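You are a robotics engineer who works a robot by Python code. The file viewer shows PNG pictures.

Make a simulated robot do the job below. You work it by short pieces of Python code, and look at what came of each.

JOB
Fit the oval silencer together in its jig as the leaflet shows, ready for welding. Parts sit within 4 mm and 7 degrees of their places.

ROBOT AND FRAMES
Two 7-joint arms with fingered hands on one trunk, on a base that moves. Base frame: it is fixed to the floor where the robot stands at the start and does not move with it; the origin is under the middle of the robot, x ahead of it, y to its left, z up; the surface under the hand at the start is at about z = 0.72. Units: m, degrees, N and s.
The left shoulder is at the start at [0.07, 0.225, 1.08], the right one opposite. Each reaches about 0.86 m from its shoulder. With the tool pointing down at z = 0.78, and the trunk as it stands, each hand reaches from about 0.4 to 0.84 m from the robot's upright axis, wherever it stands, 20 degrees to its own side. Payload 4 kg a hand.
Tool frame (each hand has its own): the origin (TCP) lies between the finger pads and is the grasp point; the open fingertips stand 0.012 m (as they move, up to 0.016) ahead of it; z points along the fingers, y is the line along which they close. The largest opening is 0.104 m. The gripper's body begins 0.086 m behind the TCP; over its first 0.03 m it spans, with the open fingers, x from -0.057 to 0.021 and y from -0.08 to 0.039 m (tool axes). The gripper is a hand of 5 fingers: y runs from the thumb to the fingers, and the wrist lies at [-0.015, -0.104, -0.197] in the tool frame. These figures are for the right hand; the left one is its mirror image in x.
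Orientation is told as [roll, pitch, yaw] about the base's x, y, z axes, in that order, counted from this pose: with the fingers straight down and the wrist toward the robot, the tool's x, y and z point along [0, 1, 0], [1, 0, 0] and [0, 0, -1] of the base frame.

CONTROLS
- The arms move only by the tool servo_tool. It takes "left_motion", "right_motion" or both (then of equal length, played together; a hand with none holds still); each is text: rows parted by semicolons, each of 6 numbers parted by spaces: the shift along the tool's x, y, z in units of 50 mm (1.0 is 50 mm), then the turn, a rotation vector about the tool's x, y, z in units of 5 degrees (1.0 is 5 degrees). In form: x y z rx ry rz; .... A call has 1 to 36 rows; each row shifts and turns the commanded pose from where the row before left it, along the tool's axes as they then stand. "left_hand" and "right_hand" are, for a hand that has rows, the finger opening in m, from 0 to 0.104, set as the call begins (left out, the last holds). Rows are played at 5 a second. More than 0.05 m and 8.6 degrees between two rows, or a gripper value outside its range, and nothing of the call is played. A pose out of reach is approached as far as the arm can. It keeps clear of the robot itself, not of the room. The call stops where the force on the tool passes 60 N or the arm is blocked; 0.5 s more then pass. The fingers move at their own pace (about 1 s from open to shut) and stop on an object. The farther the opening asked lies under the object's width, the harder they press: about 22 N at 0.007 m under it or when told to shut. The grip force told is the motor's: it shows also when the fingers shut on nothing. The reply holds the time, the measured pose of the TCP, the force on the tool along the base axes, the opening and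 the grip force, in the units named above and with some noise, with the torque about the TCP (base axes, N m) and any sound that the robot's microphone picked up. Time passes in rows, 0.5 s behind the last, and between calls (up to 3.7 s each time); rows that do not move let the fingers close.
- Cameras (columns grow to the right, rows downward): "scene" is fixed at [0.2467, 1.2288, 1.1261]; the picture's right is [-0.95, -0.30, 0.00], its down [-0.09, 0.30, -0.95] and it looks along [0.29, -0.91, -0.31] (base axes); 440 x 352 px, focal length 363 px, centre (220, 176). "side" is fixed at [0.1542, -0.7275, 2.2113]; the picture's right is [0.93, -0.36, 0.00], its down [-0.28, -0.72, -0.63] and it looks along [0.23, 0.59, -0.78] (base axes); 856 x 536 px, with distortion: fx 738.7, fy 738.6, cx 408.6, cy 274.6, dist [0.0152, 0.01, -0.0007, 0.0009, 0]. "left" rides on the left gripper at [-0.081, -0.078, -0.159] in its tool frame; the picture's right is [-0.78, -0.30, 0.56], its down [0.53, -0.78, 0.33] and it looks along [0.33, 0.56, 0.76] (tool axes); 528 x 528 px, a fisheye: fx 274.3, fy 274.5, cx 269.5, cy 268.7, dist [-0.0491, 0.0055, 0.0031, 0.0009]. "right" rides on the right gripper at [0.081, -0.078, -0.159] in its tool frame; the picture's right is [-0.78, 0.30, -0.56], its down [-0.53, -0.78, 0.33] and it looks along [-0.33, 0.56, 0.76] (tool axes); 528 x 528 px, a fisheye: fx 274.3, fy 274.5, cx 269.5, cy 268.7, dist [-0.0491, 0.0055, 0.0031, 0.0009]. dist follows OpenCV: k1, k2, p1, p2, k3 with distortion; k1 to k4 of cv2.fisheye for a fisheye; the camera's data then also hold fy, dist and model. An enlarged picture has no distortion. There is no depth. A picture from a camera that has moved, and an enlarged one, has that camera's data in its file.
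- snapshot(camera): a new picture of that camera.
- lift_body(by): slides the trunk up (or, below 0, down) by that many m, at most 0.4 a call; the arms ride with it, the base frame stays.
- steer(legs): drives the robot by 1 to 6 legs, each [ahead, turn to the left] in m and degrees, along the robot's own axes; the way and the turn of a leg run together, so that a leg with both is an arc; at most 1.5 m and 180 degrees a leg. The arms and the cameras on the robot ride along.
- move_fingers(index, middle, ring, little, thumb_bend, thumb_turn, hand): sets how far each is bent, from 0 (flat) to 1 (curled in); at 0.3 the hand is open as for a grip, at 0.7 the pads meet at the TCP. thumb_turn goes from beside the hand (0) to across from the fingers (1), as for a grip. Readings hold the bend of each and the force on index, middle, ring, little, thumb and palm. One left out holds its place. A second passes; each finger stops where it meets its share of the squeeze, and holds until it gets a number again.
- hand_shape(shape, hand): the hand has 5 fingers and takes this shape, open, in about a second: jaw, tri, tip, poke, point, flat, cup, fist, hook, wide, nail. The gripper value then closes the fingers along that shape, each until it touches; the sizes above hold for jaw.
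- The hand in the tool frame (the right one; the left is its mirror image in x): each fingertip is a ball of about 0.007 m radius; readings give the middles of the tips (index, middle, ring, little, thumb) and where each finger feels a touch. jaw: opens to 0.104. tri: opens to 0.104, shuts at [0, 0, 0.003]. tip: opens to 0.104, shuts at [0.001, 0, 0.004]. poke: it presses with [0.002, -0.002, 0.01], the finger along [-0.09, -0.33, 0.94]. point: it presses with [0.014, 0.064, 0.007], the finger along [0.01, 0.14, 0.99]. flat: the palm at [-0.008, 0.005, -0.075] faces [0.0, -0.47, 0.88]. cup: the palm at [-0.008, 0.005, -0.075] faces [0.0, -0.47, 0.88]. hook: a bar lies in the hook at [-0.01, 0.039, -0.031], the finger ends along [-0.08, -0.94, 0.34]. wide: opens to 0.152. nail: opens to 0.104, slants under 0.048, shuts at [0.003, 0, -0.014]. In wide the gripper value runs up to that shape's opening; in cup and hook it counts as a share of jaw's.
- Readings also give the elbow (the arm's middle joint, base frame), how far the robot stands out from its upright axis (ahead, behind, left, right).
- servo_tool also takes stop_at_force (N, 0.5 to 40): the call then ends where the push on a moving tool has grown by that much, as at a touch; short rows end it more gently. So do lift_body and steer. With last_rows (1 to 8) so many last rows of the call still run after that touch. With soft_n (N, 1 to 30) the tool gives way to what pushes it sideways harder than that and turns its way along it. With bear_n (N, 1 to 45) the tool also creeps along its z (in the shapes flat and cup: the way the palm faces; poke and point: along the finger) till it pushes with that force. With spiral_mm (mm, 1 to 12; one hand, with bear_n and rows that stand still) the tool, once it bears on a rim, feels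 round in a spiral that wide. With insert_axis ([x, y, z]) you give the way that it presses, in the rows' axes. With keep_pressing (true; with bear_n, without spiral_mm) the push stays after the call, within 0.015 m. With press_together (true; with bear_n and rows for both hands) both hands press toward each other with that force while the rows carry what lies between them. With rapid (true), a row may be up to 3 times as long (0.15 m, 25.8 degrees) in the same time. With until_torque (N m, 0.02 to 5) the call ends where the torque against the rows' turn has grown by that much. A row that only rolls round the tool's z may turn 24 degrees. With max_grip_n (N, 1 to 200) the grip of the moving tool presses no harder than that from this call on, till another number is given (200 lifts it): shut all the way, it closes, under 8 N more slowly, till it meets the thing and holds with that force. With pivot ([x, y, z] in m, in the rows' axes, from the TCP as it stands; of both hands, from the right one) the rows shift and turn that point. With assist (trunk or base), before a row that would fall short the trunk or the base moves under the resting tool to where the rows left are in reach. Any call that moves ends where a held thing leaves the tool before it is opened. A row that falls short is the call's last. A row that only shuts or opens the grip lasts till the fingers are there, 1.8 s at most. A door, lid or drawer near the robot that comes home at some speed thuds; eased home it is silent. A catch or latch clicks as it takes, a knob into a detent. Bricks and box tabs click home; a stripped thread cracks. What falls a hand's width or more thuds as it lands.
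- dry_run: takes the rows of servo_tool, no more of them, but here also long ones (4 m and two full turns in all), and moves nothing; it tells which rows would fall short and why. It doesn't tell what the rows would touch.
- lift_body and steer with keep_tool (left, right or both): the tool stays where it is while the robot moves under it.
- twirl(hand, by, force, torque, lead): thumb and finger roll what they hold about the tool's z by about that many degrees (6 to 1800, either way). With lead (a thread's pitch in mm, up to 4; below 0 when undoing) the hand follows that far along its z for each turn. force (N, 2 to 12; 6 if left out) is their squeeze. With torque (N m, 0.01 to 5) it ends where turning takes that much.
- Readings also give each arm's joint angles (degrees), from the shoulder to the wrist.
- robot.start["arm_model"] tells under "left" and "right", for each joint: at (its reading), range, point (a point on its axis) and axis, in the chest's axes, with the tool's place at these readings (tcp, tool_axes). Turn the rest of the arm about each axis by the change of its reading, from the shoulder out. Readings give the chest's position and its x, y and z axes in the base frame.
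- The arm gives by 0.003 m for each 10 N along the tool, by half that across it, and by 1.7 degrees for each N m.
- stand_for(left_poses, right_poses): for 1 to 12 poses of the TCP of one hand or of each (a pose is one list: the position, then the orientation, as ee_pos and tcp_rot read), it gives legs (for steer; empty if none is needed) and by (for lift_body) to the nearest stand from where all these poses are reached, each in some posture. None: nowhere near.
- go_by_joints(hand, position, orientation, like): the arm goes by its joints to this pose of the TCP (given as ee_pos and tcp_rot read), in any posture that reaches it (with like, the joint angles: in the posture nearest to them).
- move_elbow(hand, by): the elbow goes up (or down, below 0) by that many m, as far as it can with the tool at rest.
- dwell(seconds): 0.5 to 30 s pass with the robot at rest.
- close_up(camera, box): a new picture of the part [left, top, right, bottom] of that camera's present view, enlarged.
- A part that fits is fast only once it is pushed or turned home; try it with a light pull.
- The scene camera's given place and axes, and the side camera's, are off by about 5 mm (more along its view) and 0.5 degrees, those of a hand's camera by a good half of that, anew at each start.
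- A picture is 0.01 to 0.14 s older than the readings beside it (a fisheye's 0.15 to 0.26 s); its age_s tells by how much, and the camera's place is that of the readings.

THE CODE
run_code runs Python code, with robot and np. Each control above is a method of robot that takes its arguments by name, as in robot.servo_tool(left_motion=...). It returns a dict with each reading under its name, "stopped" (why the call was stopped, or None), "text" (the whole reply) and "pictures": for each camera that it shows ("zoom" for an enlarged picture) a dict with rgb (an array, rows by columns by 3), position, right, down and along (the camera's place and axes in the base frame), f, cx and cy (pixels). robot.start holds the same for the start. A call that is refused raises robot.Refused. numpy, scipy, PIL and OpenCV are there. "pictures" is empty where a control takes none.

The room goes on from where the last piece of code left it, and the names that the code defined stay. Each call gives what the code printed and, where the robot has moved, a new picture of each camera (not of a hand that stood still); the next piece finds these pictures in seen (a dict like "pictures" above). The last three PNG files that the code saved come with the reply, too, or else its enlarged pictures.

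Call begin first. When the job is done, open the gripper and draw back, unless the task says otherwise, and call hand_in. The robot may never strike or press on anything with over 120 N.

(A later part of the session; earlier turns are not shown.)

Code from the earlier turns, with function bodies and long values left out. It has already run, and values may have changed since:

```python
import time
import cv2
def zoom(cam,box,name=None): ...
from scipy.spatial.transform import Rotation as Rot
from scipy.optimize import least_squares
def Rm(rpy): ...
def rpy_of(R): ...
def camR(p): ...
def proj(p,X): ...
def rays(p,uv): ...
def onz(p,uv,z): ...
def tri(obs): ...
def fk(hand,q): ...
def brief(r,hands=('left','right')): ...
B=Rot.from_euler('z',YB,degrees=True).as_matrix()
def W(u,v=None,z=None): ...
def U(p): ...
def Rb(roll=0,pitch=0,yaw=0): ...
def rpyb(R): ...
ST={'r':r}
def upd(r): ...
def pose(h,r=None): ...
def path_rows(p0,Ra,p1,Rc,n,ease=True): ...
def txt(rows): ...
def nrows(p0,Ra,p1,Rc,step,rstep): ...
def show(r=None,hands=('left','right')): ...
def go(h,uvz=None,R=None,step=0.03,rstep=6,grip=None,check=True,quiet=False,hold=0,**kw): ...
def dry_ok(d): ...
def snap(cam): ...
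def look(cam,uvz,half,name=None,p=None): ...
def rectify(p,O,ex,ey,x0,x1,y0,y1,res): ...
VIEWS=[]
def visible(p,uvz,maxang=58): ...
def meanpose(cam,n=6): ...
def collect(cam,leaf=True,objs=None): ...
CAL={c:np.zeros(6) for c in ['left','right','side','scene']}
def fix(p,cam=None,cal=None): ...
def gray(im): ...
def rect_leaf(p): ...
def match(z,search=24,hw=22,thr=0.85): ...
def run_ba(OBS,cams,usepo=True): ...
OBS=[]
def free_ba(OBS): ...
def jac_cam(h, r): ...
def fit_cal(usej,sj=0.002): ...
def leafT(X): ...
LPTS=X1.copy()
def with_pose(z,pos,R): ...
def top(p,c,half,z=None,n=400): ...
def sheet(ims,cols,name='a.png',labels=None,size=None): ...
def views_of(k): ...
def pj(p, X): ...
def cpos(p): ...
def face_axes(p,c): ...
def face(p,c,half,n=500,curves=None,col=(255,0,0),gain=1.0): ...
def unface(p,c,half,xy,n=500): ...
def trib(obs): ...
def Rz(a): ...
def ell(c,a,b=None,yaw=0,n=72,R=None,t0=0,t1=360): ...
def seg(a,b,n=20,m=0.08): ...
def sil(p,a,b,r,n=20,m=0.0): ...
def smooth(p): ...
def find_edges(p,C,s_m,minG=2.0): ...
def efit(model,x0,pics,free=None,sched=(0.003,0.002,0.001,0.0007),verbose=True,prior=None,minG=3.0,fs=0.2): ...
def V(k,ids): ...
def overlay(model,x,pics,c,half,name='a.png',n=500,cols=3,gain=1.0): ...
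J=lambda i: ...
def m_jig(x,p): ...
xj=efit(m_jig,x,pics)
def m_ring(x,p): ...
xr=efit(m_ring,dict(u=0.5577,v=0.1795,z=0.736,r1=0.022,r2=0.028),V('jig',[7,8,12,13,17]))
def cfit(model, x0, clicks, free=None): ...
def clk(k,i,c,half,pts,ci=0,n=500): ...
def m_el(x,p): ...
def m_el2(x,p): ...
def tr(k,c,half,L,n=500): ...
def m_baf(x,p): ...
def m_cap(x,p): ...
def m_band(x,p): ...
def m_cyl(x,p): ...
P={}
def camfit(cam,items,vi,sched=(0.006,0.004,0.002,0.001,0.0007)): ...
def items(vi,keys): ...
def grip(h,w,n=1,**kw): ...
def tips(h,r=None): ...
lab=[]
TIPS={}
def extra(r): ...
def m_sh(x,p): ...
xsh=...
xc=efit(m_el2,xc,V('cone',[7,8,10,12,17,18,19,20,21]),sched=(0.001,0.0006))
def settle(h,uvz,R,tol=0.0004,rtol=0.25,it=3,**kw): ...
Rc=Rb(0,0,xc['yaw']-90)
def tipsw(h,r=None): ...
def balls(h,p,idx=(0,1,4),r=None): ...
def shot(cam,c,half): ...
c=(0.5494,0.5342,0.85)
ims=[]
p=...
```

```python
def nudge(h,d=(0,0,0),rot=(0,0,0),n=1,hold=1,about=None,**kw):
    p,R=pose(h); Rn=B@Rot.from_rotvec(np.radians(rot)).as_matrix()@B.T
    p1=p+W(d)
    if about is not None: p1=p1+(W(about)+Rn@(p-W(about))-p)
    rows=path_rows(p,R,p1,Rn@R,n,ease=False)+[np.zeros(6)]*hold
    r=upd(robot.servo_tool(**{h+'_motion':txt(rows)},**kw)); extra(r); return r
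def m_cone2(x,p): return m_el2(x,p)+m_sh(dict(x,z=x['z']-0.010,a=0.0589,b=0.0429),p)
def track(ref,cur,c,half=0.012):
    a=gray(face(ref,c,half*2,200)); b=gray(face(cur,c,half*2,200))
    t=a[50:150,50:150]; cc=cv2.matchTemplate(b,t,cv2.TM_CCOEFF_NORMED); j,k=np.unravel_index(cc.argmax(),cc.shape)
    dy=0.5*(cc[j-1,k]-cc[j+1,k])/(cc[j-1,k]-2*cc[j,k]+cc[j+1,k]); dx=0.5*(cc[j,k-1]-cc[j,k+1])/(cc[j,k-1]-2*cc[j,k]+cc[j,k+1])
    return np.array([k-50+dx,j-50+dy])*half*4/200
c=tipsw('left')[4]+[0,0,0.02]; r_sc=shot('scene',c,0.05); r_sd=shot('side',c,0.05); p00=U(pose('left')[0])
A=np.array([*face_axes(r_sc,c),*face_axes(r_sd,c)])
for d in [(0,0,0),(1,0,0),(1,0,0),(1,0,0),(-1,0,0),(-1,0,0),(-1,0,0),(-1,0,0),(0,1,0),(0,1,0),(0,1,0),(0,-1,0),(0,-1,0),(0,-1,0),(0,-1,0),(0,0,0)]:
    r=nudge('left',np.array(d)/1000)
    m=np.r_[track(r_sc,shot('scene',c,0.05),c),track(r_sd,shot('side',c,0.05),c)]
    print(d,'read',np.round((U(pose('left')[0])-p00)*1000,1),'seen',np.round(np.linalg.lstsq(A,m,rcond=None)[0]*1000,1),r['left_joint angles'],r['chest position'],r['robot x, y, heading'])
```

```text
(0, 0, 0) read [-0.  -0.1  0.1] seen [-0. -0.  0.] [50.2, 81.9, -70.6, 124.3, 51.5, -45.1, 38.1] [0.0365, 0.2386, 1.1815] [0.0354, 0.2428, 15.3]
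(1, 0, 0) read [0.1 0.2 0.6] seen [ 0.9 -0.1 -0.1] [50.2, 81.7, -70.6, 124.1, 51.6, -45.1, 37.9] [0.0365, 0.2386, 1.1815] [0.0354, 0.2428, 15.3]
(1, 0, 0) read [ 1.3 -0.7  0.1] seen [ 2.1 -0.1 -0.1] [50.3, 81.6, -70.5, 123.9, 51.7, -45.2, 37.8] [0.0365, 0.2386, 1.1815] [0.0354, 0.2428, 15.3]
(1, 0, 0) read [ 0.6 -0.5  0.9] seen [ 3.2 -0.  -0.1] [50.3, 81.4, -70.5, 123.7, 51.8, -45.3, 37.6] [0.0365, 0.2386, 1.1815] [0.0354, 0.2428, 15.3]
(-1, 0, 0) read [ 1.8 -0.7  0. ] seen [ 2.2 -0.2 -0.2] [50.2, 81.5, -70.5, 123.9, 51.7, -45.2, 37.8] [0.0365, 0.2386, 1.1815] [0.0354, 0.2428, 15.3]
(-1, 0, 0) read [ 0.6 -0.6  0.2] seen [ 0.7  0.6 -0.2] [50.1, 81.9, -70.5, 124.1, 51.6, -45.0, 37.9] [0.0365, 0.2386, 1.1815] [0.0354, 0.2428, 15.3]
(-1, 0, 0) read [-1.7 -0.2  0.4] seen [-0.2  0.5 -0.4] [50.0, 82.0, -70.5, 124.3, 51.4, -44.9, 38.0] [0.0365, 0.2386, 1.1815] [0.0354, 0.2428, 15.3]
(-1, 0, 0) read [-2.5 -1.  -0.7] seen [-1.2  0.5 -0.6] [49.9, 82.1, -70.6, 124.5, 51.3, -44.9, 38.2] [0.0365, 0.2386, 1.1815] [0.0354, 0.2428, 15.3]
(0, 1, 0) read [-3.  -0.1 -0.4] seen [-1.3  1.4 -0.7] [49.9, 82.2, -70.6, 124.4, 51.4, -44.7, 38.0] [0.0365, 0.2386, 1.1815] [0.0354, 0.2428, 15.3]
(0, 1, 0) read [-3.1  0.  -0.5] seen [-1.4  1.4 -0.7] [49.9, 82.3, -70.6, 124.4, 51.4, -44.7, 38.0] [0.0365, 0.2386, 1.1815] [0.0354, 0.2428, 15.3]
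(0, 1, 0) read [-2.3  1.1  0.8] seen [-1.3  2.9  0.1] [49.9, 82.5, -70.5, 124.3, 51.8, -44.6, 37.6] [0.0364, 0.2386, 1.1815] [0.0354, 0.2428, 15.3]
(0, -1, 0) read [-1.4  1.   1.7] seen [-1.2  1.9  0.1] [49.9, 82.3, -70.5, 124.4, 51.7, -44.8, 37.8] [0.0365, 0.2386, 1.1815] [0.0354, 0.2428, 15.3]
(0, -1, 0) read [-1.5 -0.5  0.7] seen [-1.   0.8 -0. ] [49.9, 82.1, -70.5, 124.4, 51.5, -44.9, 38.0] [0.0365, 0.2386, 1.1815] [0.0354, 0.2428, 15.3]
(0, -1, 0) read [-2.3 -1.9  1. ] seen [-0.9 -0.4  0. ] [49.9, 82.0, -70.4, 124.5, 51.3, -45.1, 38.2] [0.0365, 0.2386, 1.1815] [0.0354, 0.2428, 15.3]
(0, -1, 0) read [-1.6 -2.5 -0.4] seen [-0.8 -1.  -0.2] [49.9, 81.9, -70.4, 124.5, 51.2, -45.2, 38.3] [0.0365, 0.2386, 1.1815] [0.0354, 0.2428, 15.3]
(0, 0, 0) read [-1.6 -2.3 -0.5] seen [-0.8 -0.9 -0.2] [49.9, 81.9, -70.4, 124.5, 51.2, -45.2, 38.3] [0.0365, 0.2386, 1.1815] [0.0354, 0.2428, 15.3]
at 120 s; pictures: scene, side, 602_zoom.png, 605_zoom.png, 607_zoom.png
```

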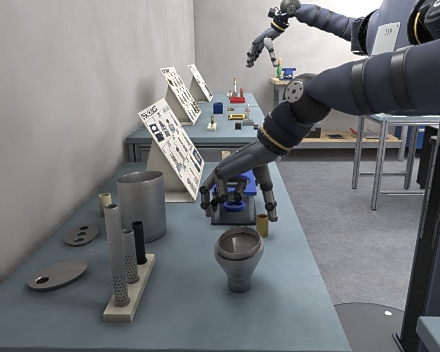

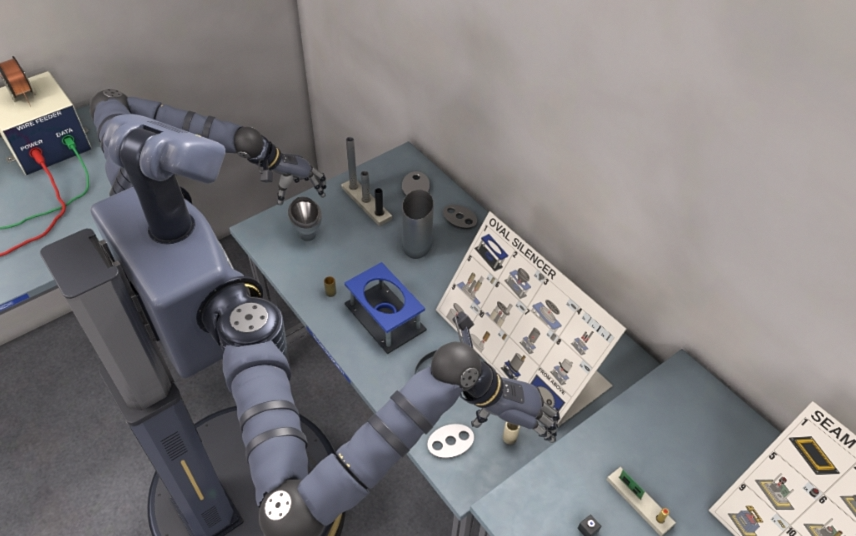

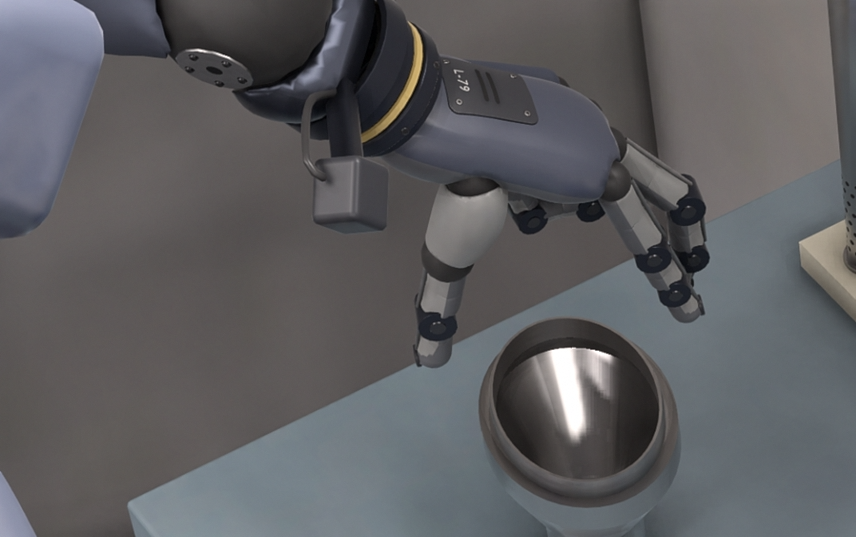

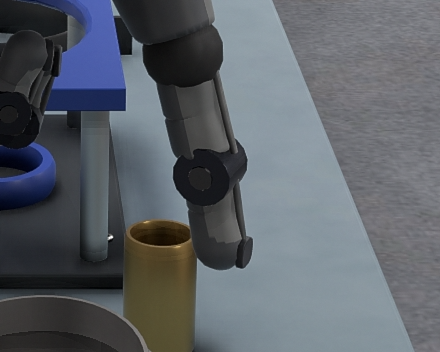

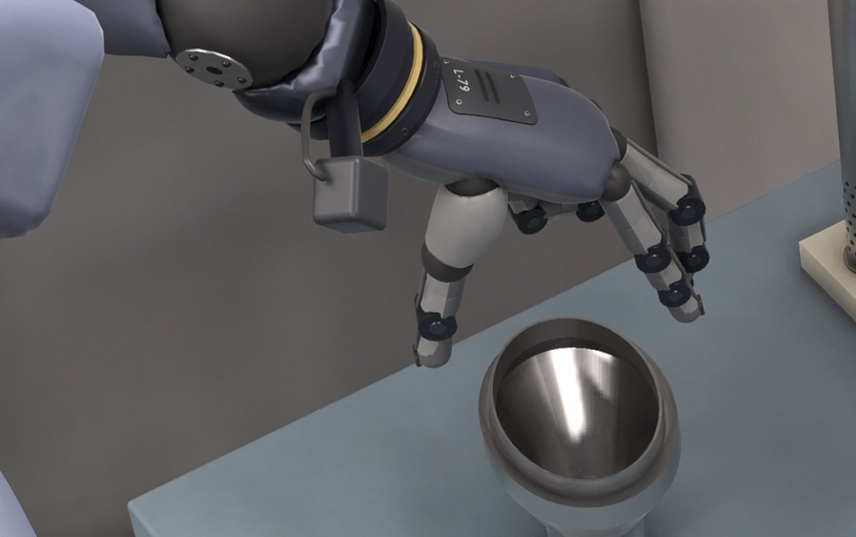

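```python
CMD={'left':[W(0.5484,0.5333,0.8698),Rb(0.1,0.1,-16.8),6],'right':[*pose('right'),1]}
def fuse(h,r,gain=True):
    p,R=pose(h,r); c=CMD[h]
    if r['stopped'] or np.linalg.norm(p-c[0])>0.005: CMD[h]=[p,R,1]; return
    if not gain: return
    k=1/(min(c[2],7)+1); c[0]=c[0]+k*(p-c[0]); c[1]=c[1]@Rot.from_rotvec(k*Rot.from_matrix(c[1].T@R).as_rotvec()).as_matrix(); c[2]+=1
def resync(h=None):
    for a in([h] if h else ['left','right']): CMD[a]=[*pose(a),1]
def cmd(h): return U(CMD[h][0]),B.T@CMD[h][1]
def go(h,uvz=None,R=None,step=0.03,rstep=6,grip=None,check=True,quiet=False,hold=1,gain=True,**kw):
    p0,Ra=CMD[h][:2]; p1=p0 if uvz is None else W(uvz); Rc=Ra if R is None else R
    n=nrows(p0,Ra,p1,Rc,step,rstep); rows=path_rows(p0,Ra,p1,Rc,n)+[np.zeros(6)]*hold
    if check:
        d=robot.dry_run(**{h+'_motion':txt(path_rows(p0,Ra,p1,Rc,min(n,36)))})
        if not dry_ok(d): raise RuntimeError('dry run: '+d['text'])
    for i in range(0,len(rows),36):
        a={h+'_motion':txt(rows[i:i+36])}
        if grip is not None: a[h+'_hand']=grip
        r=upd(robot.servo_tool(**a,**kw)); extra(r)
        if r['stopped']: break
    CMD[h][0]=p1.copy(); CMD[h][1]=Rc.copy(); fuse(h,r,gain)
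    if not quiet: show(r,(h,))
    return r
def nudge(h,d=(0,0,0),rot=(0,0,0),about=None,step=0.01,rstep=3,quiet=True,**kw):
    p,R=CMD[h][:2]; Rn=B@Rot.from_rotvec(np.radians(rot)).as_matrix()@B.T; p1=p+W(d)
    if about is not None: p1=p1+(W(about)+Rn@(p-W(about))-p)
    return go(h,U(p1),Rn@R,step=step,rstep=rstep,check=False,quiet=quiet,gain=False,**kw)
def views3(c,half,h,curves=None,cams=('scene','side'),n=500,name='a.png',gain=1.3,tipsidx=(0,1,4)):
    ims=[];pics=[]
    for cam in list(cams):
        p=shot(cam,c,half*1.1); pics.append(p); ims.append(face(p,c,half,n,(balls(h,p,tipsidx) if h else [])+(curves(p) if curves else []),gain=gain))
    sheet(ims,min(len(ims),3) if len(ims)!=4 else 2,name,list(cams)); return pics
r=go('left',(0.5505,0.5344,0.835),Rc,step=0.012)
r=go('left',(0.5505,0.5344,0.8185),Rc,step=0.006,stop_at_force=4)
_=views3((0.5494,0.5342,0.81),0.07,'left',None,('scene','side','left'))
```

```text
t 120.8 stopped: None
  left uvz [0.5493 0.5351 0.8357] rpy [  0.2   0.2 -16.8] F [ 0.  -0.7 -0.9] T [-0.01 -0.02 -0.01] w 0.0954 g 0.0 ff [0.1, 0.0, 0.0, 0.1, 0.0, 0.0]
     q [46.2, 79.5, -72.1, 121.2, 45.6, -41.6, 40.6] el [0.231 0.765 1.13 ]
t 121.8 stopped: None
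  left uvz [0.5501 0.5334 0.8182] rpy [  0.3  -0.3 -16.8] F [-0.2  0.6 -0.3] T [0.05 0.02 0.01] w 0.0954 g 0.1 ff [0.0, 0.1, 0.0, 0.1, 0.0, 0.1]
     q [44.2, 78.4, -72.7, 119.8, 41.9, -39.7, 42.5] el [0.231 0.764 1.126]
at 122 s; pictures: scene, left, side, a.png
```

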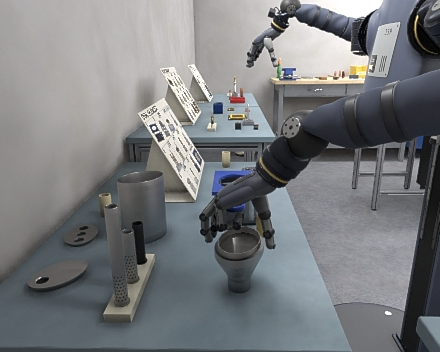

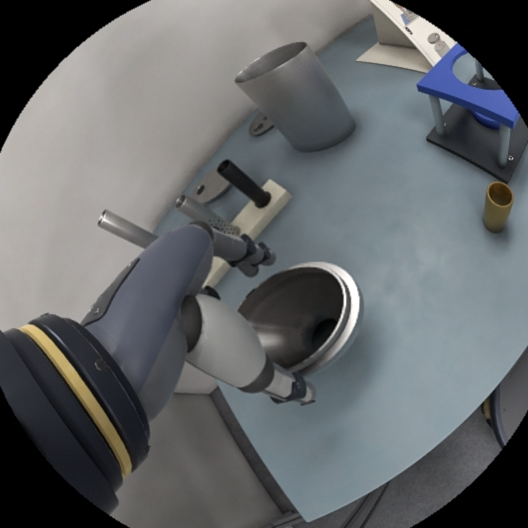

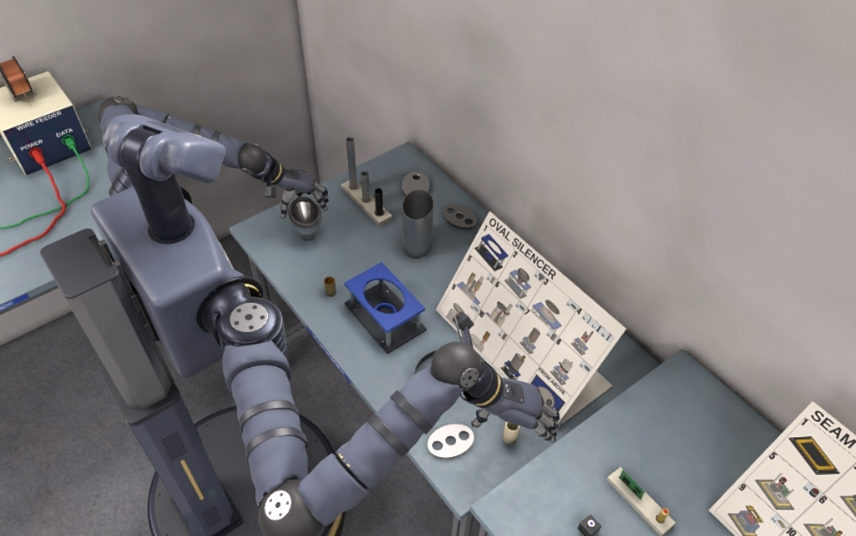

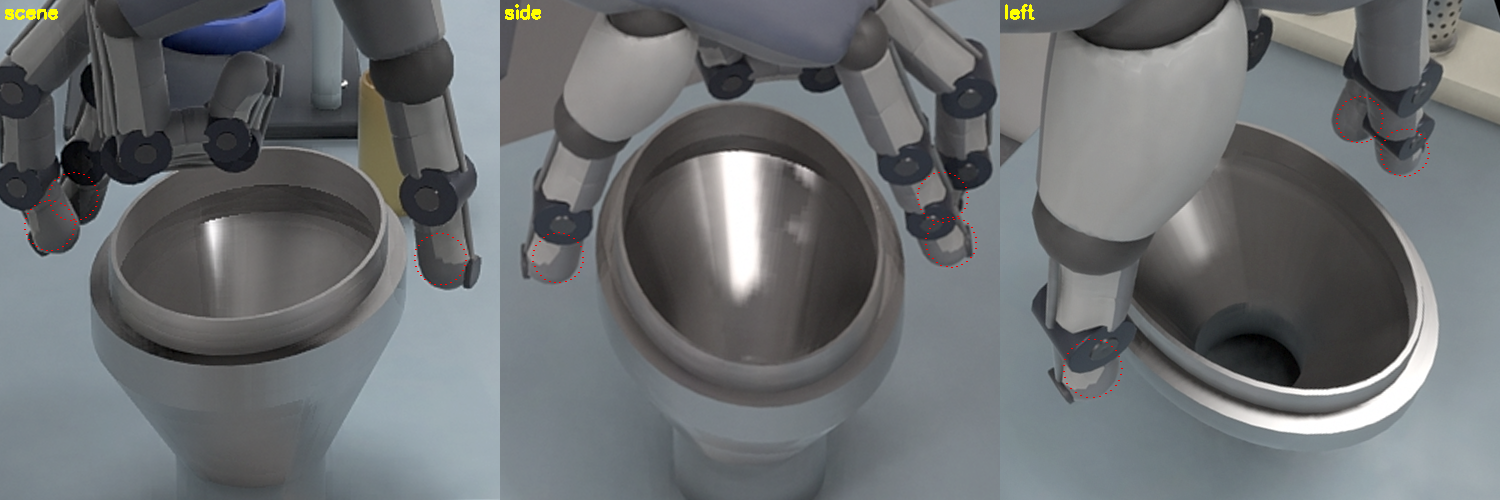

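```python
nudge('left',(0,0,-0.0007))
r=grip('left',0.080,3); show(r,('left',))
r=grip('left',0.060,5,max_grip_n=14); show(r,('left',)); print(tips('left')*1000); print({k:v for k,v in r.items() if 'touch' in k})
_=views3((0.5494,0.5342,0.81),0.07,None,lambda p:m_cone2(xc,p),('scene','side','left'))
```

```text
t 123.8 stopped: None
  left uvz [0.5502 0.5334 0.8182] rpy [  0.3  -0.3 -16.7] F [ 0.   0.1 -0.1] T [-0.   -0.01 -0.01] w 0.0791 g 0.1 ff [0.0, 0.1, 0.0, 0.0, 0.1, 0.0]
     q [44.2, 78.4, -72.7, 119.8, 41.8, -39.6, 42.6] el [0.231 0.764 1.126]
t 125.5 stopped: None
  left uvz [0.5503 0.5333 0.8183] rpy [  0.3  -0.4 -16.9] F [-0.   0.   0.3] T [ 0.01  0.01 -0.02] w 0.0693 g 14.4 ff [6.3, 6.7, 0.1, 0.0, 12.9, 0.1]
     q [44.2, 78.4, -72.7, 119.8, 41.8, -39.6, 42.6] el [0.231 0.764 1.126]
[[ -9.5  41.1   3.7]
 [  8.6  42.6   3.8]
 [ 24.6  -7.1 -63.4]
 [ 35.9  -8.2 -68.1]
 [  0.5 -41.8   2.6]]
{'left_touch': [[-0.008, 0.038, 0.0048], [0.0049, 0.0418, 0.0103], None, None, [0.0003, -0.0373, 0.003]]}
at 126 s; pictures: scene, left, side, a.png
```

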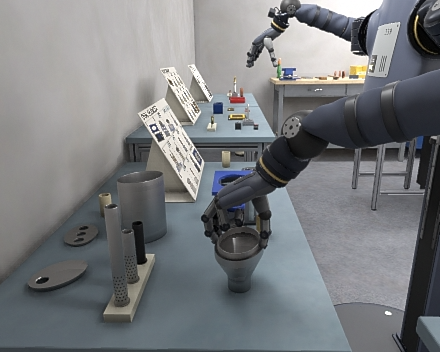

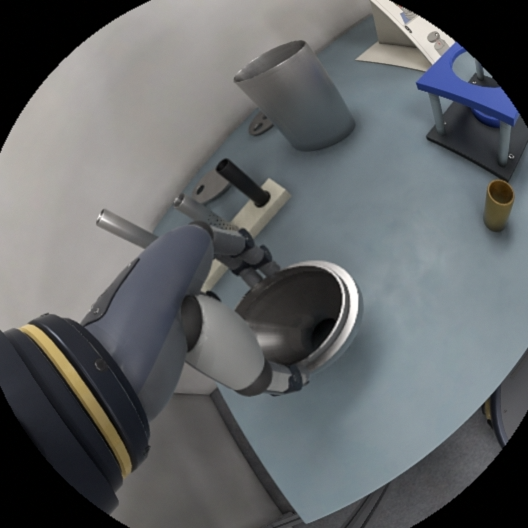

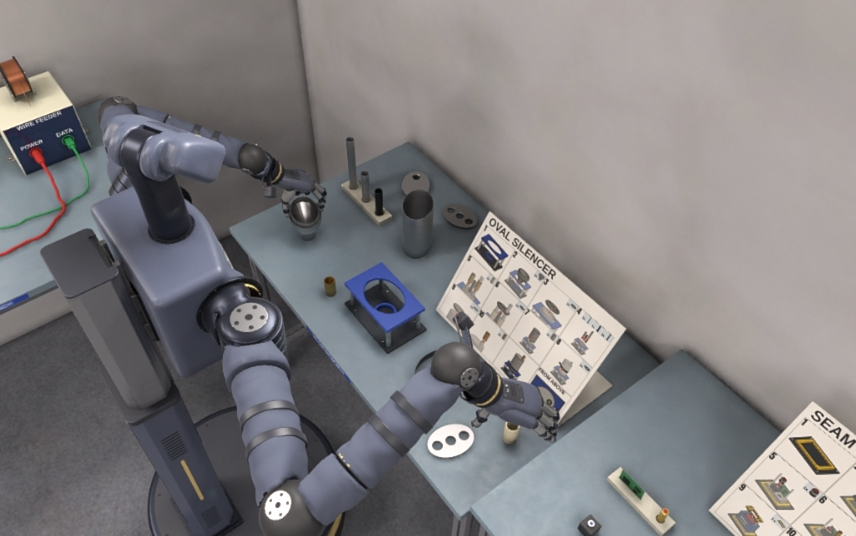

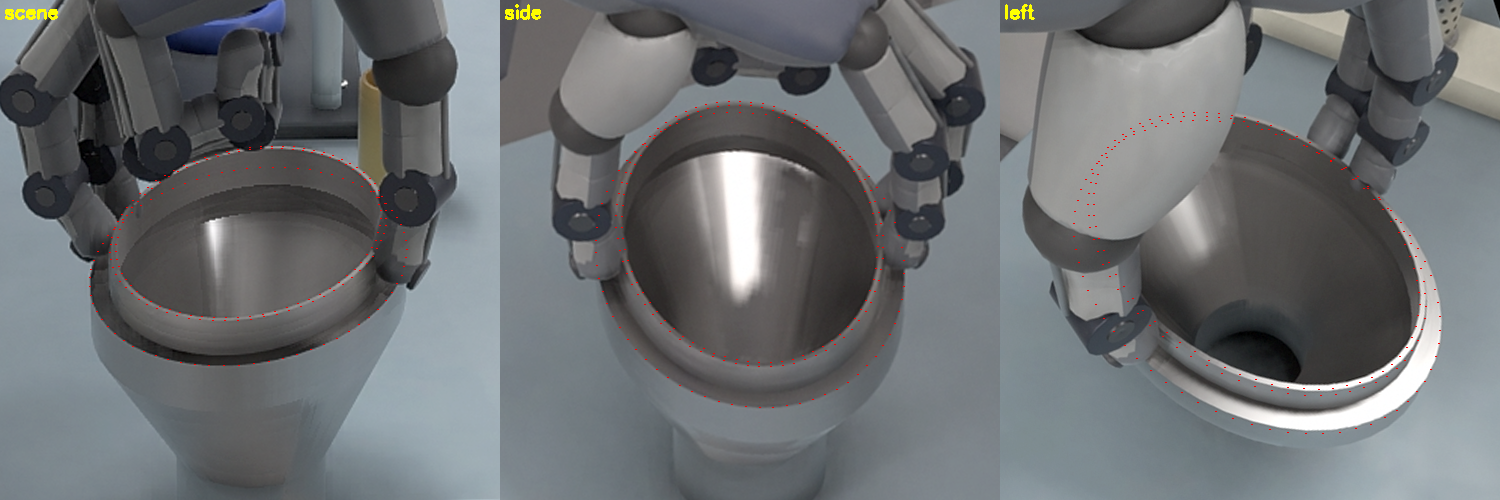

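```python
r=nudge('left',(0,0,0.012),step=0.004,hold=3,quiet=False)
r=go('left',(0.5505,0.5344,0.94),Rc,step=0.015,hold=2)
JC=np.array([0.5586,0.1808]); JY=90.06
r=go('left',(0.5596,0.1808,0.94),Rb(0,0,0),step=0.02,hold=3)
_=views3((0.5586,0.1808,0.87),0.09,None,None,('scene','side','left'))
```

```text
t 127.5 stopped: None
  left uvz [0.5502 0.5339 0.8289] rpy [  0.2  -0.2 -16.8] F [ 0.1  0.  -3.7] T [ 0.01  0.02 -0.02] w 0.07 g 13.7 ff [6.6, 6.6, 0.1, 0.1, 13.3, 0.0]
     q [45.0, 79.3, -72.1, 120.9, 43.7, -40.6, 41.6] el [0.229 0.768 1.131]
t 129.6 stopped: None
  left uvz [0.5503 0.5346 0.9401] rpy [  0.2  -0.2 -16.8] F [-0.6 -0.1 -3.4] T [-0.01  0.01  0.02] w 0.0681 g 14.2 ff [6.3, 6.6, 0.0, 0.1, 13.2, 0.1]
     q [55.0, 84.8, -63.0, 127.9, 63.1, -53.0, 33.1] el [0.213 0.776 1.163]
t 133.9 stopped: None
  left uvz [0.5568 0.1803 0.9401] rpy [ 0.2 -0.1 -0.3] F [ 0.3  0.1 -3.4] T [ 0.02 -0.01  0.02] w 0.0682 g 13.7 ff [7.2, 6.4, 0.0, 0.0, 13.0, 0.1]
     q [69.4, 12.5, -79.1, 114.2, 35.4, -105.5, 87.5] el [0.475 0.496 1.069]
at 134 s; pictures: scene, left, side, a.png
```

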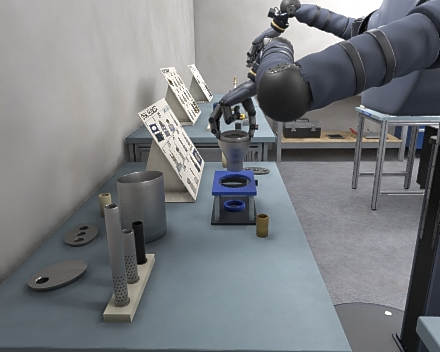

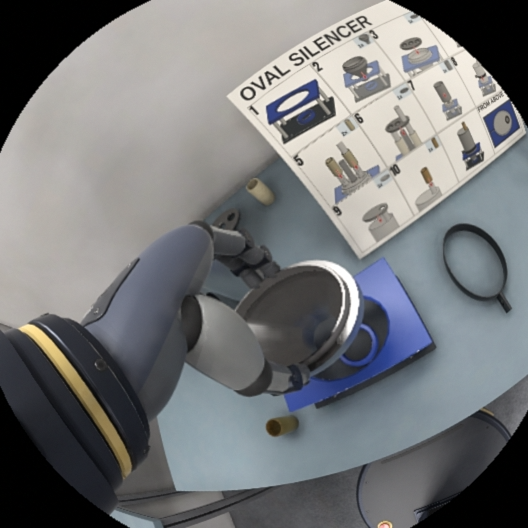

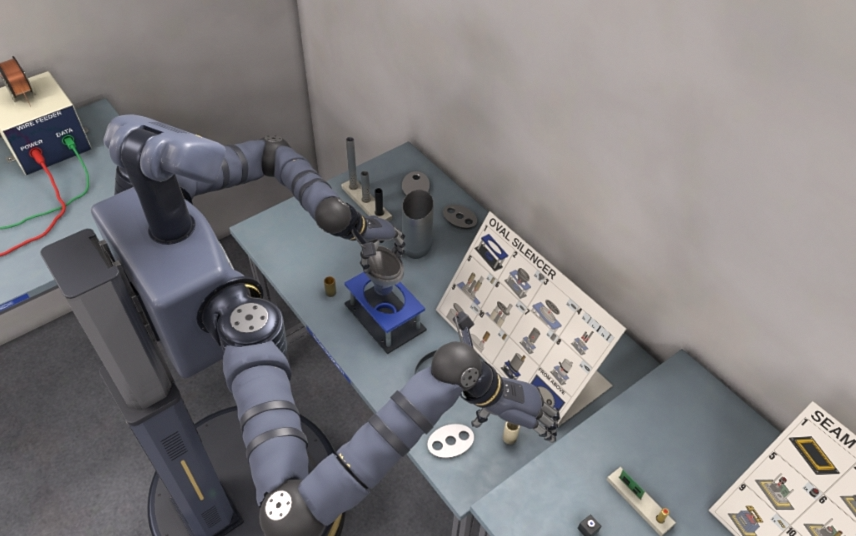

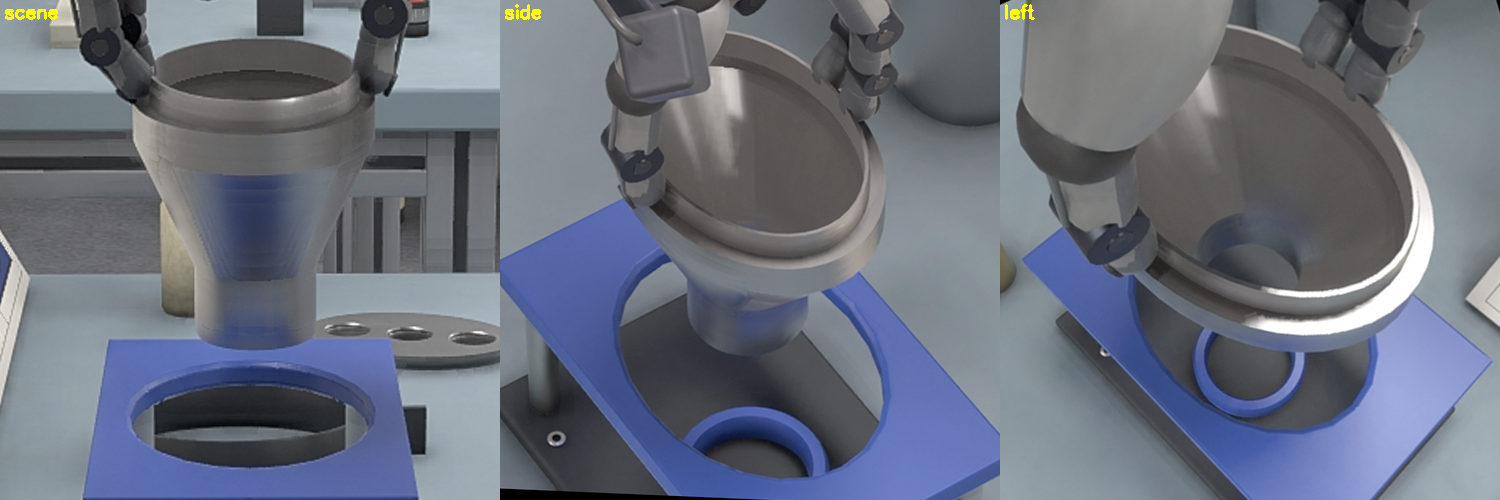

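```python
def RR(x): return Rot.from_rotvec(np.radians([x.get('rx',0),x.get('ry',0),0])).as_matrix()@Rz(x.get('yaw',0))
def CC(x): return np.array([x['u'],x['v'],x['z']])
def m_cone(x,p):
    c=CC(x);R=RR(x);ax=R[:,2]
    return [ell(c,0.0529,0.0369,R=R),ell(c,0.0513,0.0353,R=R),ell(c-0.010*ax,0.0589,0.0429,R=R)]+sil(p,c-0.076*ax,c-0.094*ax,x.get('rn',0.0215),20)
def fitshow(model,x0,c,half,cams=('scene','side'),free=('u','v','z','yaw','rx','ry'),sched=(0.003,0.002,0.001,0.0006),name='a.png',extra_curves=None,gain=1.3,n=600,prior=None,pics=None):
    pics=pics or [shot(cam,c,half*1.1) for cam in cams]
    x=efit(model,x0,pics,free=list(free),sched=sched,prior=prior)
    sheet([face(p,c,half,n,model(x,p)+(extra_curves(p) if extra_curves else []),gain=gain) for p in pics],min(len(pics),3) if len(pics)!=4 else 2,name,[p['vi'] for p in pics])
    ST['pics']=pics
    return x
r=go('left',(0.5596,0.1808,0.86),Rb(0,0,0),step=0.012,hold=3,stop_at_force=5)
x=fitshow(m_cone,dict(u=0.5586,v=0.1808,z=0.86,yaw=90,rx=0,ry=0,rn=0.0215),(0.5586,0.1808,0.81),0.08,free=('u','v','z','yaw','rx','ry','rn'))
print('neck bottom',CC(x)-0.0985*RR(x)[:,2])
```

```text
t 137.9 stopped: None
  left uvz [0.5594 0.1806 0.8584] rpy [ 0.2 -0.1 -0.3] F [ 0.   0.  -3.6] T [ 0.04 -0.01  0.05] w 0.0682 g 14.1 ff [7.2, 6.3, 0.0, 0.0, 13.0, 0.1]
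     q [62.5, 13.8, -86.1, 110.0, 26.5, -97.2, 89.0] el [0.461 0.506 1.032]
{'u': 0.5578, 'v': 0.1801, 'z': 0.8584, 'yaw': 91.695, 'rx': 1.7345, 'ry': -0.7644, 'rn': 0.0209} | mad mm [(0.38, 131), (0.2, 168)]
neck bottom [0.5591 0.1831 0.76  ]
at 138 s; pictures: scene, left, side, a.png
```

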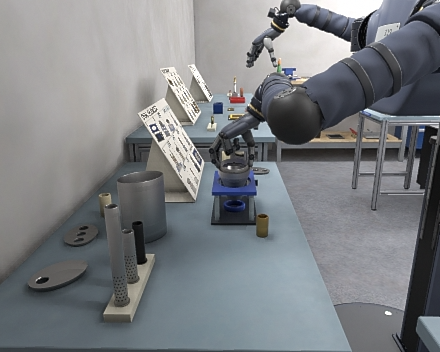

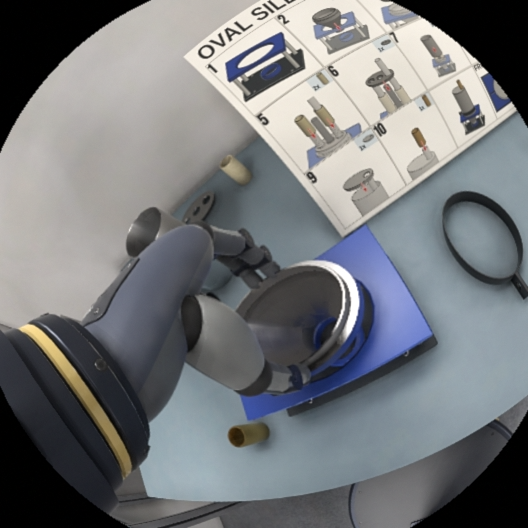

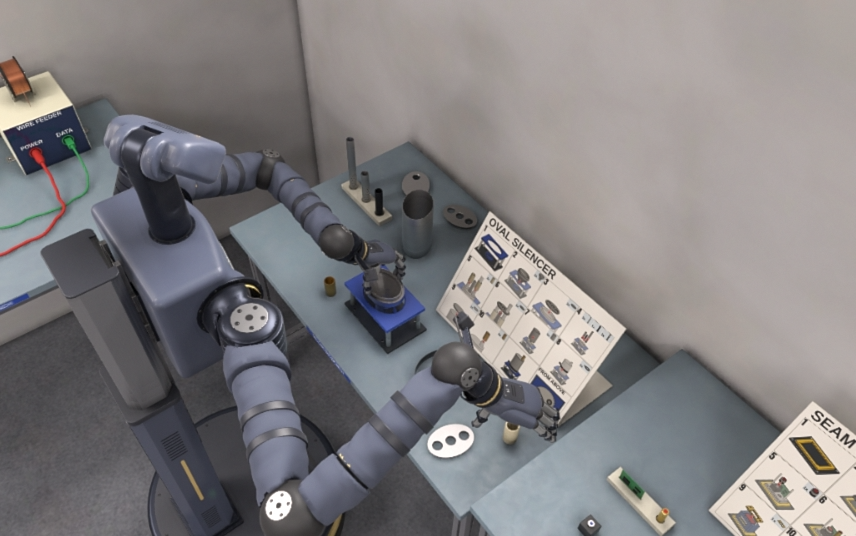

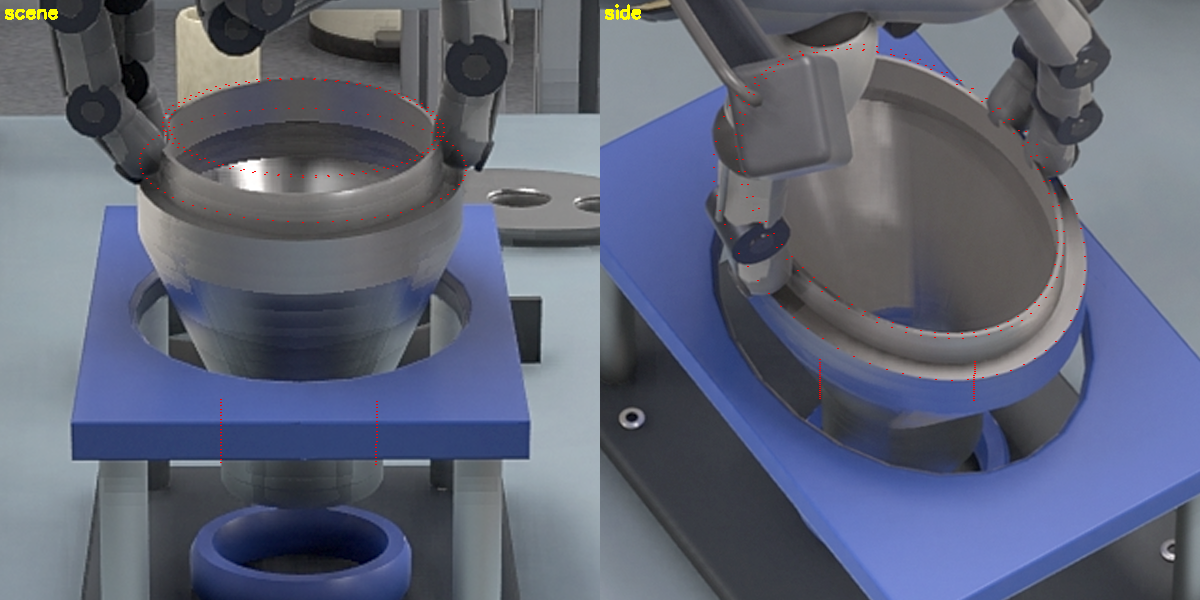

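```python
def grads(p):
    if '_g' not in p:
        s=smooth(p); gx=cv2.Sobel(s,cv2.CV_32F,1,0,ksize=3)/8; gy=cv2.Sobel(s,cv2.CV_32F,0,1,ksize=3)/8
        p['_g']=np.dstack([(gx*gx).sum(2),(gx*gy).sum(2),(gy*gy).sum(2)])
    return p['_g']
def score(model,x,pics,cap=4.):
    tot=0
    for p in pics:
        G=grads(p); H,Wd=G.shape[:2]; Cs=model(x,p)
        if not Cs: continue
        uv=pj(p,np.vstack(Cs)); t=np.empty_like(uv); t[:-1]=uv[1:]-uv[:-1]; t[-1]=t[-2]
        ends=np.cumsum([len(C) for C in Cs])-1; t[ends]=t[ends-1]
        t/=np.linalg.norm(t,axis=1,keepdims=True)+1e-9
        i=np.round(uv).astype(int); ok=(i[:,0]>=0)&(i[:,0]<Wd)&(i[:,1]>=0)&(i[:,1]<H); g=G[i[ok,1],i[ok,0]]; t=t[ok]
        gn=np.sqrt(np.maximum(g[:,0]*t[:,1]**2-2*g[:,1]*t[:,0]*t[:,1]+g[:,2]*t[:,0]**2,0)); gt=np.sqrt(np.maximum(g[:,0]*t[:,0]**2+2*g[:,1]*t[:,0]*t[:,1]+g[:,2]*t[:,1]**2,0))
        tot+=np.tanh(np.maximum(gn-gt,0)/cap).sum()
    return tot
def gsearch(model,x0,pics,sd,N=250,it=8,seed=0):
    rng=np.random.default_rng(seed); ks=list(sd); mu=np.array([x0[k] for k in ks],float); s0=np.array([sd[k] for k in ks]); C=np.diag(s0**2); E=np.zeros((0,len(ks))); Es=np.zeros(0)
    for i in range(it):
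        X=rng.multivariate_normal(mu,C,N*(3 if i==0 else 1)); sc=np.array([score(model,dict(x0,**dict(zip(ks,v))),pics) for v in X])
        X=np.vstack([X,E]); sc=np.r_[sc,Es]; o=np.argsort(-sc)[:25]; E,Es=X[o],sc[o]; w=np.linspace(1,0.1,25)**2; w/=w.sum()
        mu=w@E; D=E-mu; C=(D.T*w)@D*1.3+np.diag((s0*0.04)**2)
    return dict(x0,**dict(zip(ks,E[0])))
SD=dict(u=0.002,v=0.002,z=0.003,yaw=1.5,rx=1.5,ry=1.5)
def fitshow(model,x0,c,half,cams=('scene','side'),free=('u','v','z','yaw','rx','ry'),sched=(0.001,0.0006),name='a.png',extra_curves=None,gain=1.3,n=600,prior=None,pics=None,sd=None,k=1.0):
    pics=pics or [shot(cam,c,half*1.1) for cam in cams]
    sd=sd or {a:SD[a]*k for a in free if a in SD}
    x=gsearch(model,x0,pics,sd)
    x=efit(model,x,pics,free=list(free),sched=sched,prior=prior)
    if name: sheet([face(p,c,half,n,model(x,p)+(extra_curves(p) if extra_curves else []),gain=gain) for p in pics],min(len(pics),3) if len(pics)!=4 else 2,name,[p['vi'] for p in pics])
    ST['pics']=pics
    return x
def m_cone(x,p):
    c=CC(x);R=RR(x);ax=R[:,2]
    return [ell(c,0.0529,0.0369,R=R),ell(c,0.0513,0.0353,R=R),ell(c-0.010*ax,0.0589,0.0429,R=R)]+sil(p,c-0.085*ax,c-0.095*ax,x.get('rn',0.0215),12)
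t0=time.time()
x=fitshow(m_cone,dict(u=0.5586,v=0.1808,z=0.857,yaw=90,rx=0,ry=0,rn=0.0215),(0.5586,0.1808,0.81),0.08,free=('u','v','z','yaw','rx','ry','rn'),pics=ST['pics'])
print('neck bottom',CC(x)-0.0985*RR(x)[:,2],time.time()-t0)
```

```text
{'u': 0.5586, 'v': 0.1803, 'z': 0.8561, 'yaw': 89.5741, 'rx': -0.7988, 'ry': 0.3168, 'rn': 0.0219} | mad mm [(0.14, 189), (0.1, 170)]
neck bottom [0.5581 0.179  0.7576] 3.9649224281311035
at 138 s; pictures: a.png
```

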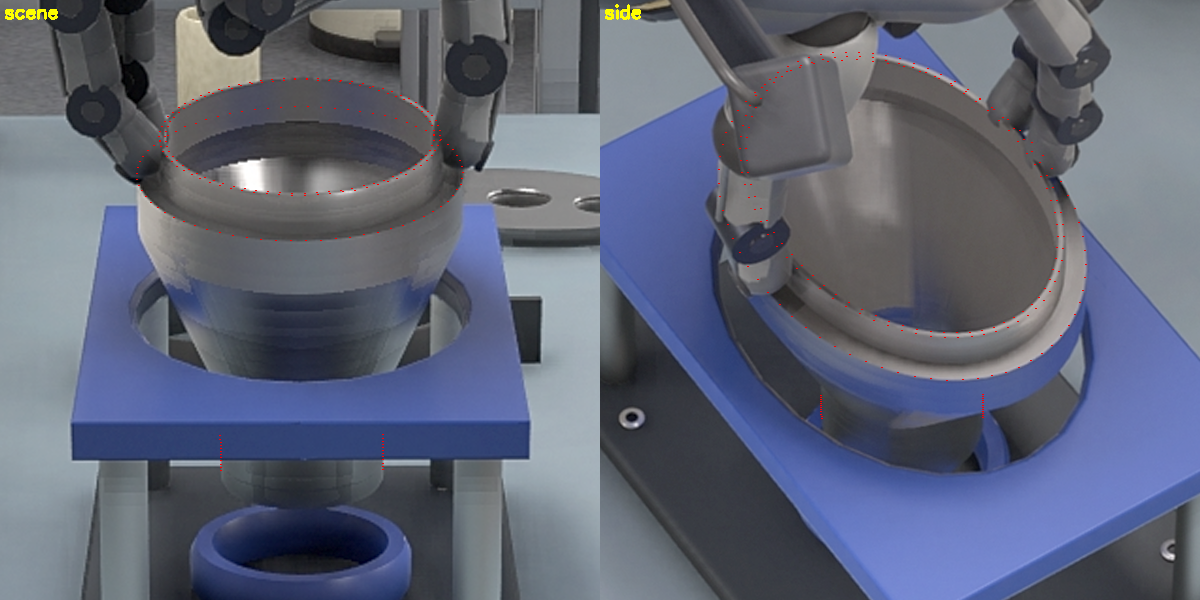

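```python
def correct(h,x,target,yaw=None,ref=None,g=1.0,**kw):
    # move hand so that the part (pose x) gets upright, with its reference point at target
    Rt=Rz(x.get('yaw',0) if yaw is None else yaw); rot=np.degrees(Rot.from_matrix(Rt@RR(x).T).as_rotvec())*g
    c=CC(x) if ref is None else np.array(ref); d=np.array(target)-c
    print('correct d mm',np.round(d*1000,1),'rot',np.round(rot,2))
    return nudge(h,d,rot,about=c,**kw)
r=correct('left',x,(*JC,0.845),JY,step=0.004,hold=3,stop_at_force=4,quiet=False)
x=fitshow(m_cone,dict(u=JC[0],v=JC[1],z=0.845,yaw=90,rx=0,ry=0,rn=0.0219),(*JC,0.80),0.08,k=0.5)
print('neck bottom',CC(x)-0.0985*RR(x)[:,2])
```

```text
correct d mm [ -0.    0.5 -11.1] rot [ 0.8  -0.31  0.49]
t 139.3 stopped: None
  left uvz [0.5587 0.1802 0.8485] rpy [ 0.7 -0.5  0.6] F [-0.1 -0.1 -3.4] T [ 0.   -0.02  0.03] w 0.0682 g 14.1 ff [7.1, 6.0, 0.0, 0.0, 12.9, 0.0]
     q [61.6, 13.2, -87.2, 109.0, 24.9, -97.3, 89.9] el [0.456 0.499 1.028]
{'u': 0.5586, 'v': 0.1801, 'z': 0.8457, 'yaw': 90.5359, 'rx': -0.2397, 'ry': -0.199} | mad mm [(0.23, 202), (0.12, 179)]
neck bottom [0.559  0.1797 0.7472]
at 139 s; pictures: scene, left, side, a.png
```

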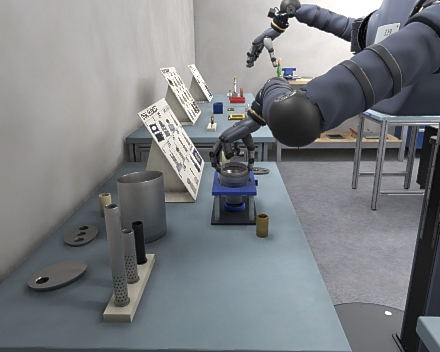

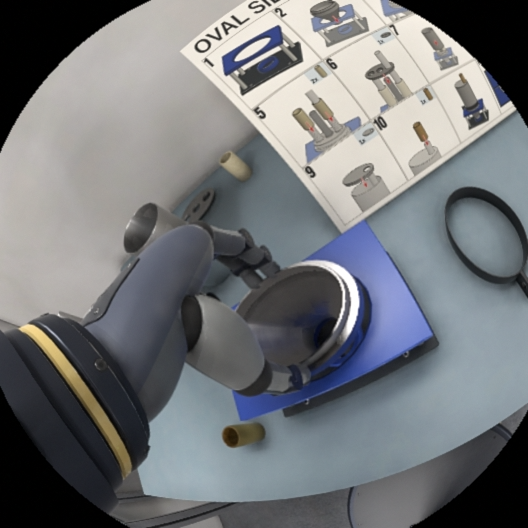

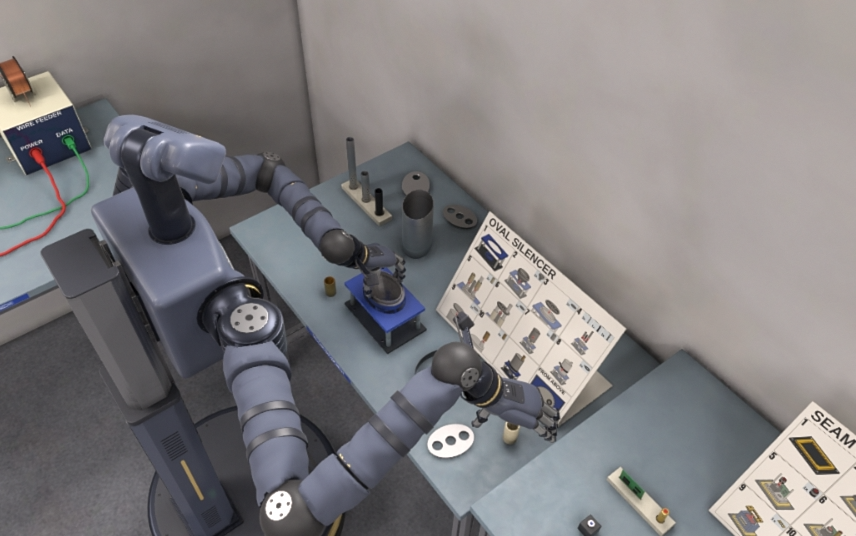

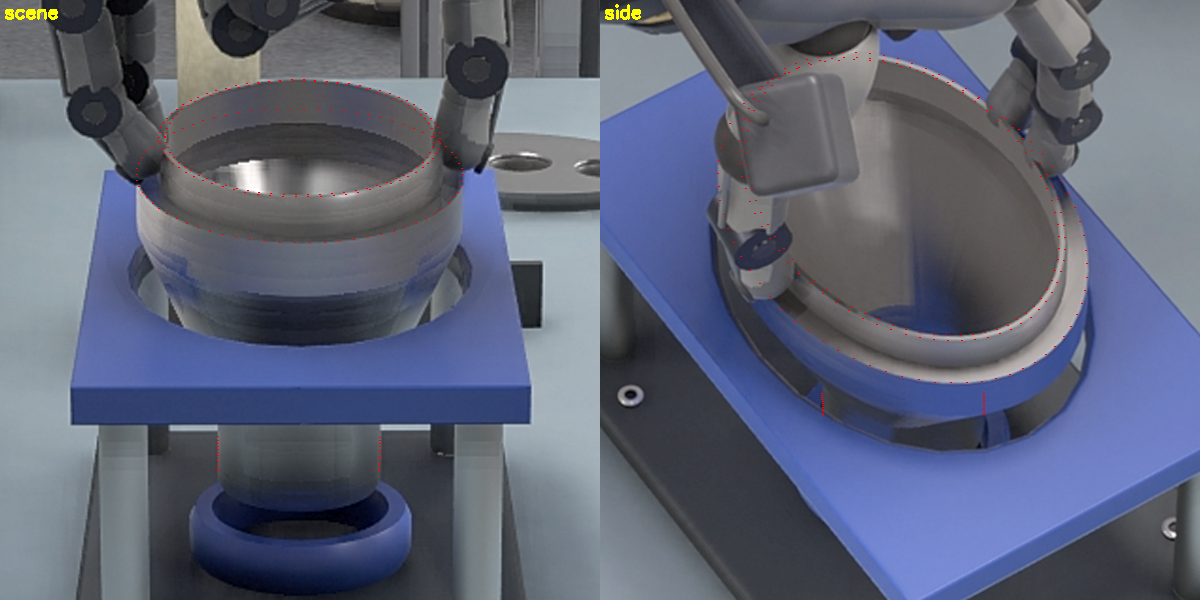

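```python
r=nudge('left',(0,0.0007,0),(0.2,0.1,-0.3),about=CC(x))
def descend(h,dz,f=4,step=0.0015,**kw):
    r=nudge(h,(0,0,-dz),step=step,hold=0,stop_at_force=f,**kw); st=r['stopped']
    r=upd(robot.dwell(seconds=0.6)); print('stopped:',st); show(r,(h,)); return st
st=descend('left',0.024,4)
x=fitshow(m_cone,dict(u=JC[0],v=JC[1],z=U(pose('left')[0])[2]-0.0022,yaw=90,rx=0,ry=0,rn=0.0219),(*JC,0.79),0.08,k=0.5)
```

```text
>> stopped in row 17 (left hand): the force on the tool changed by as much as was asked; the commanded pose now lies on the row's line, as far along as the tool got
stopped: stopped in row 17 (left hand): the force on the tool changed by as much as was asked; the commanded pose now lies on the row's line, as far along as the tool got
t 144.5 stopped: None
  left uvz [0.5592 0.1809 0.8271] rpy [ 1.1 -0.4  0.2] F [-0.5 -0.1 -1.7] T [ 0.02 -0.01  0.  ] w 0.0674 g 13.5 ff [6.5, 6.1, 0.1, 0.1, 12.8, 0.1]
     q [60.4, 13.4, -89.1, 107.2, 23.1, -94.8, 90.2] el [0.451 0.505 1.022]
{'u': 0.5587, 'v': 0.1807, 'z': 0.825, 'yaw': 89.7508, 'rx': -0.1031, 'ry': 0.1672} | mad mm [(0.18, 196), (0.11, 167)]
at 144 s; pictures: scene, left, side, a.png
```

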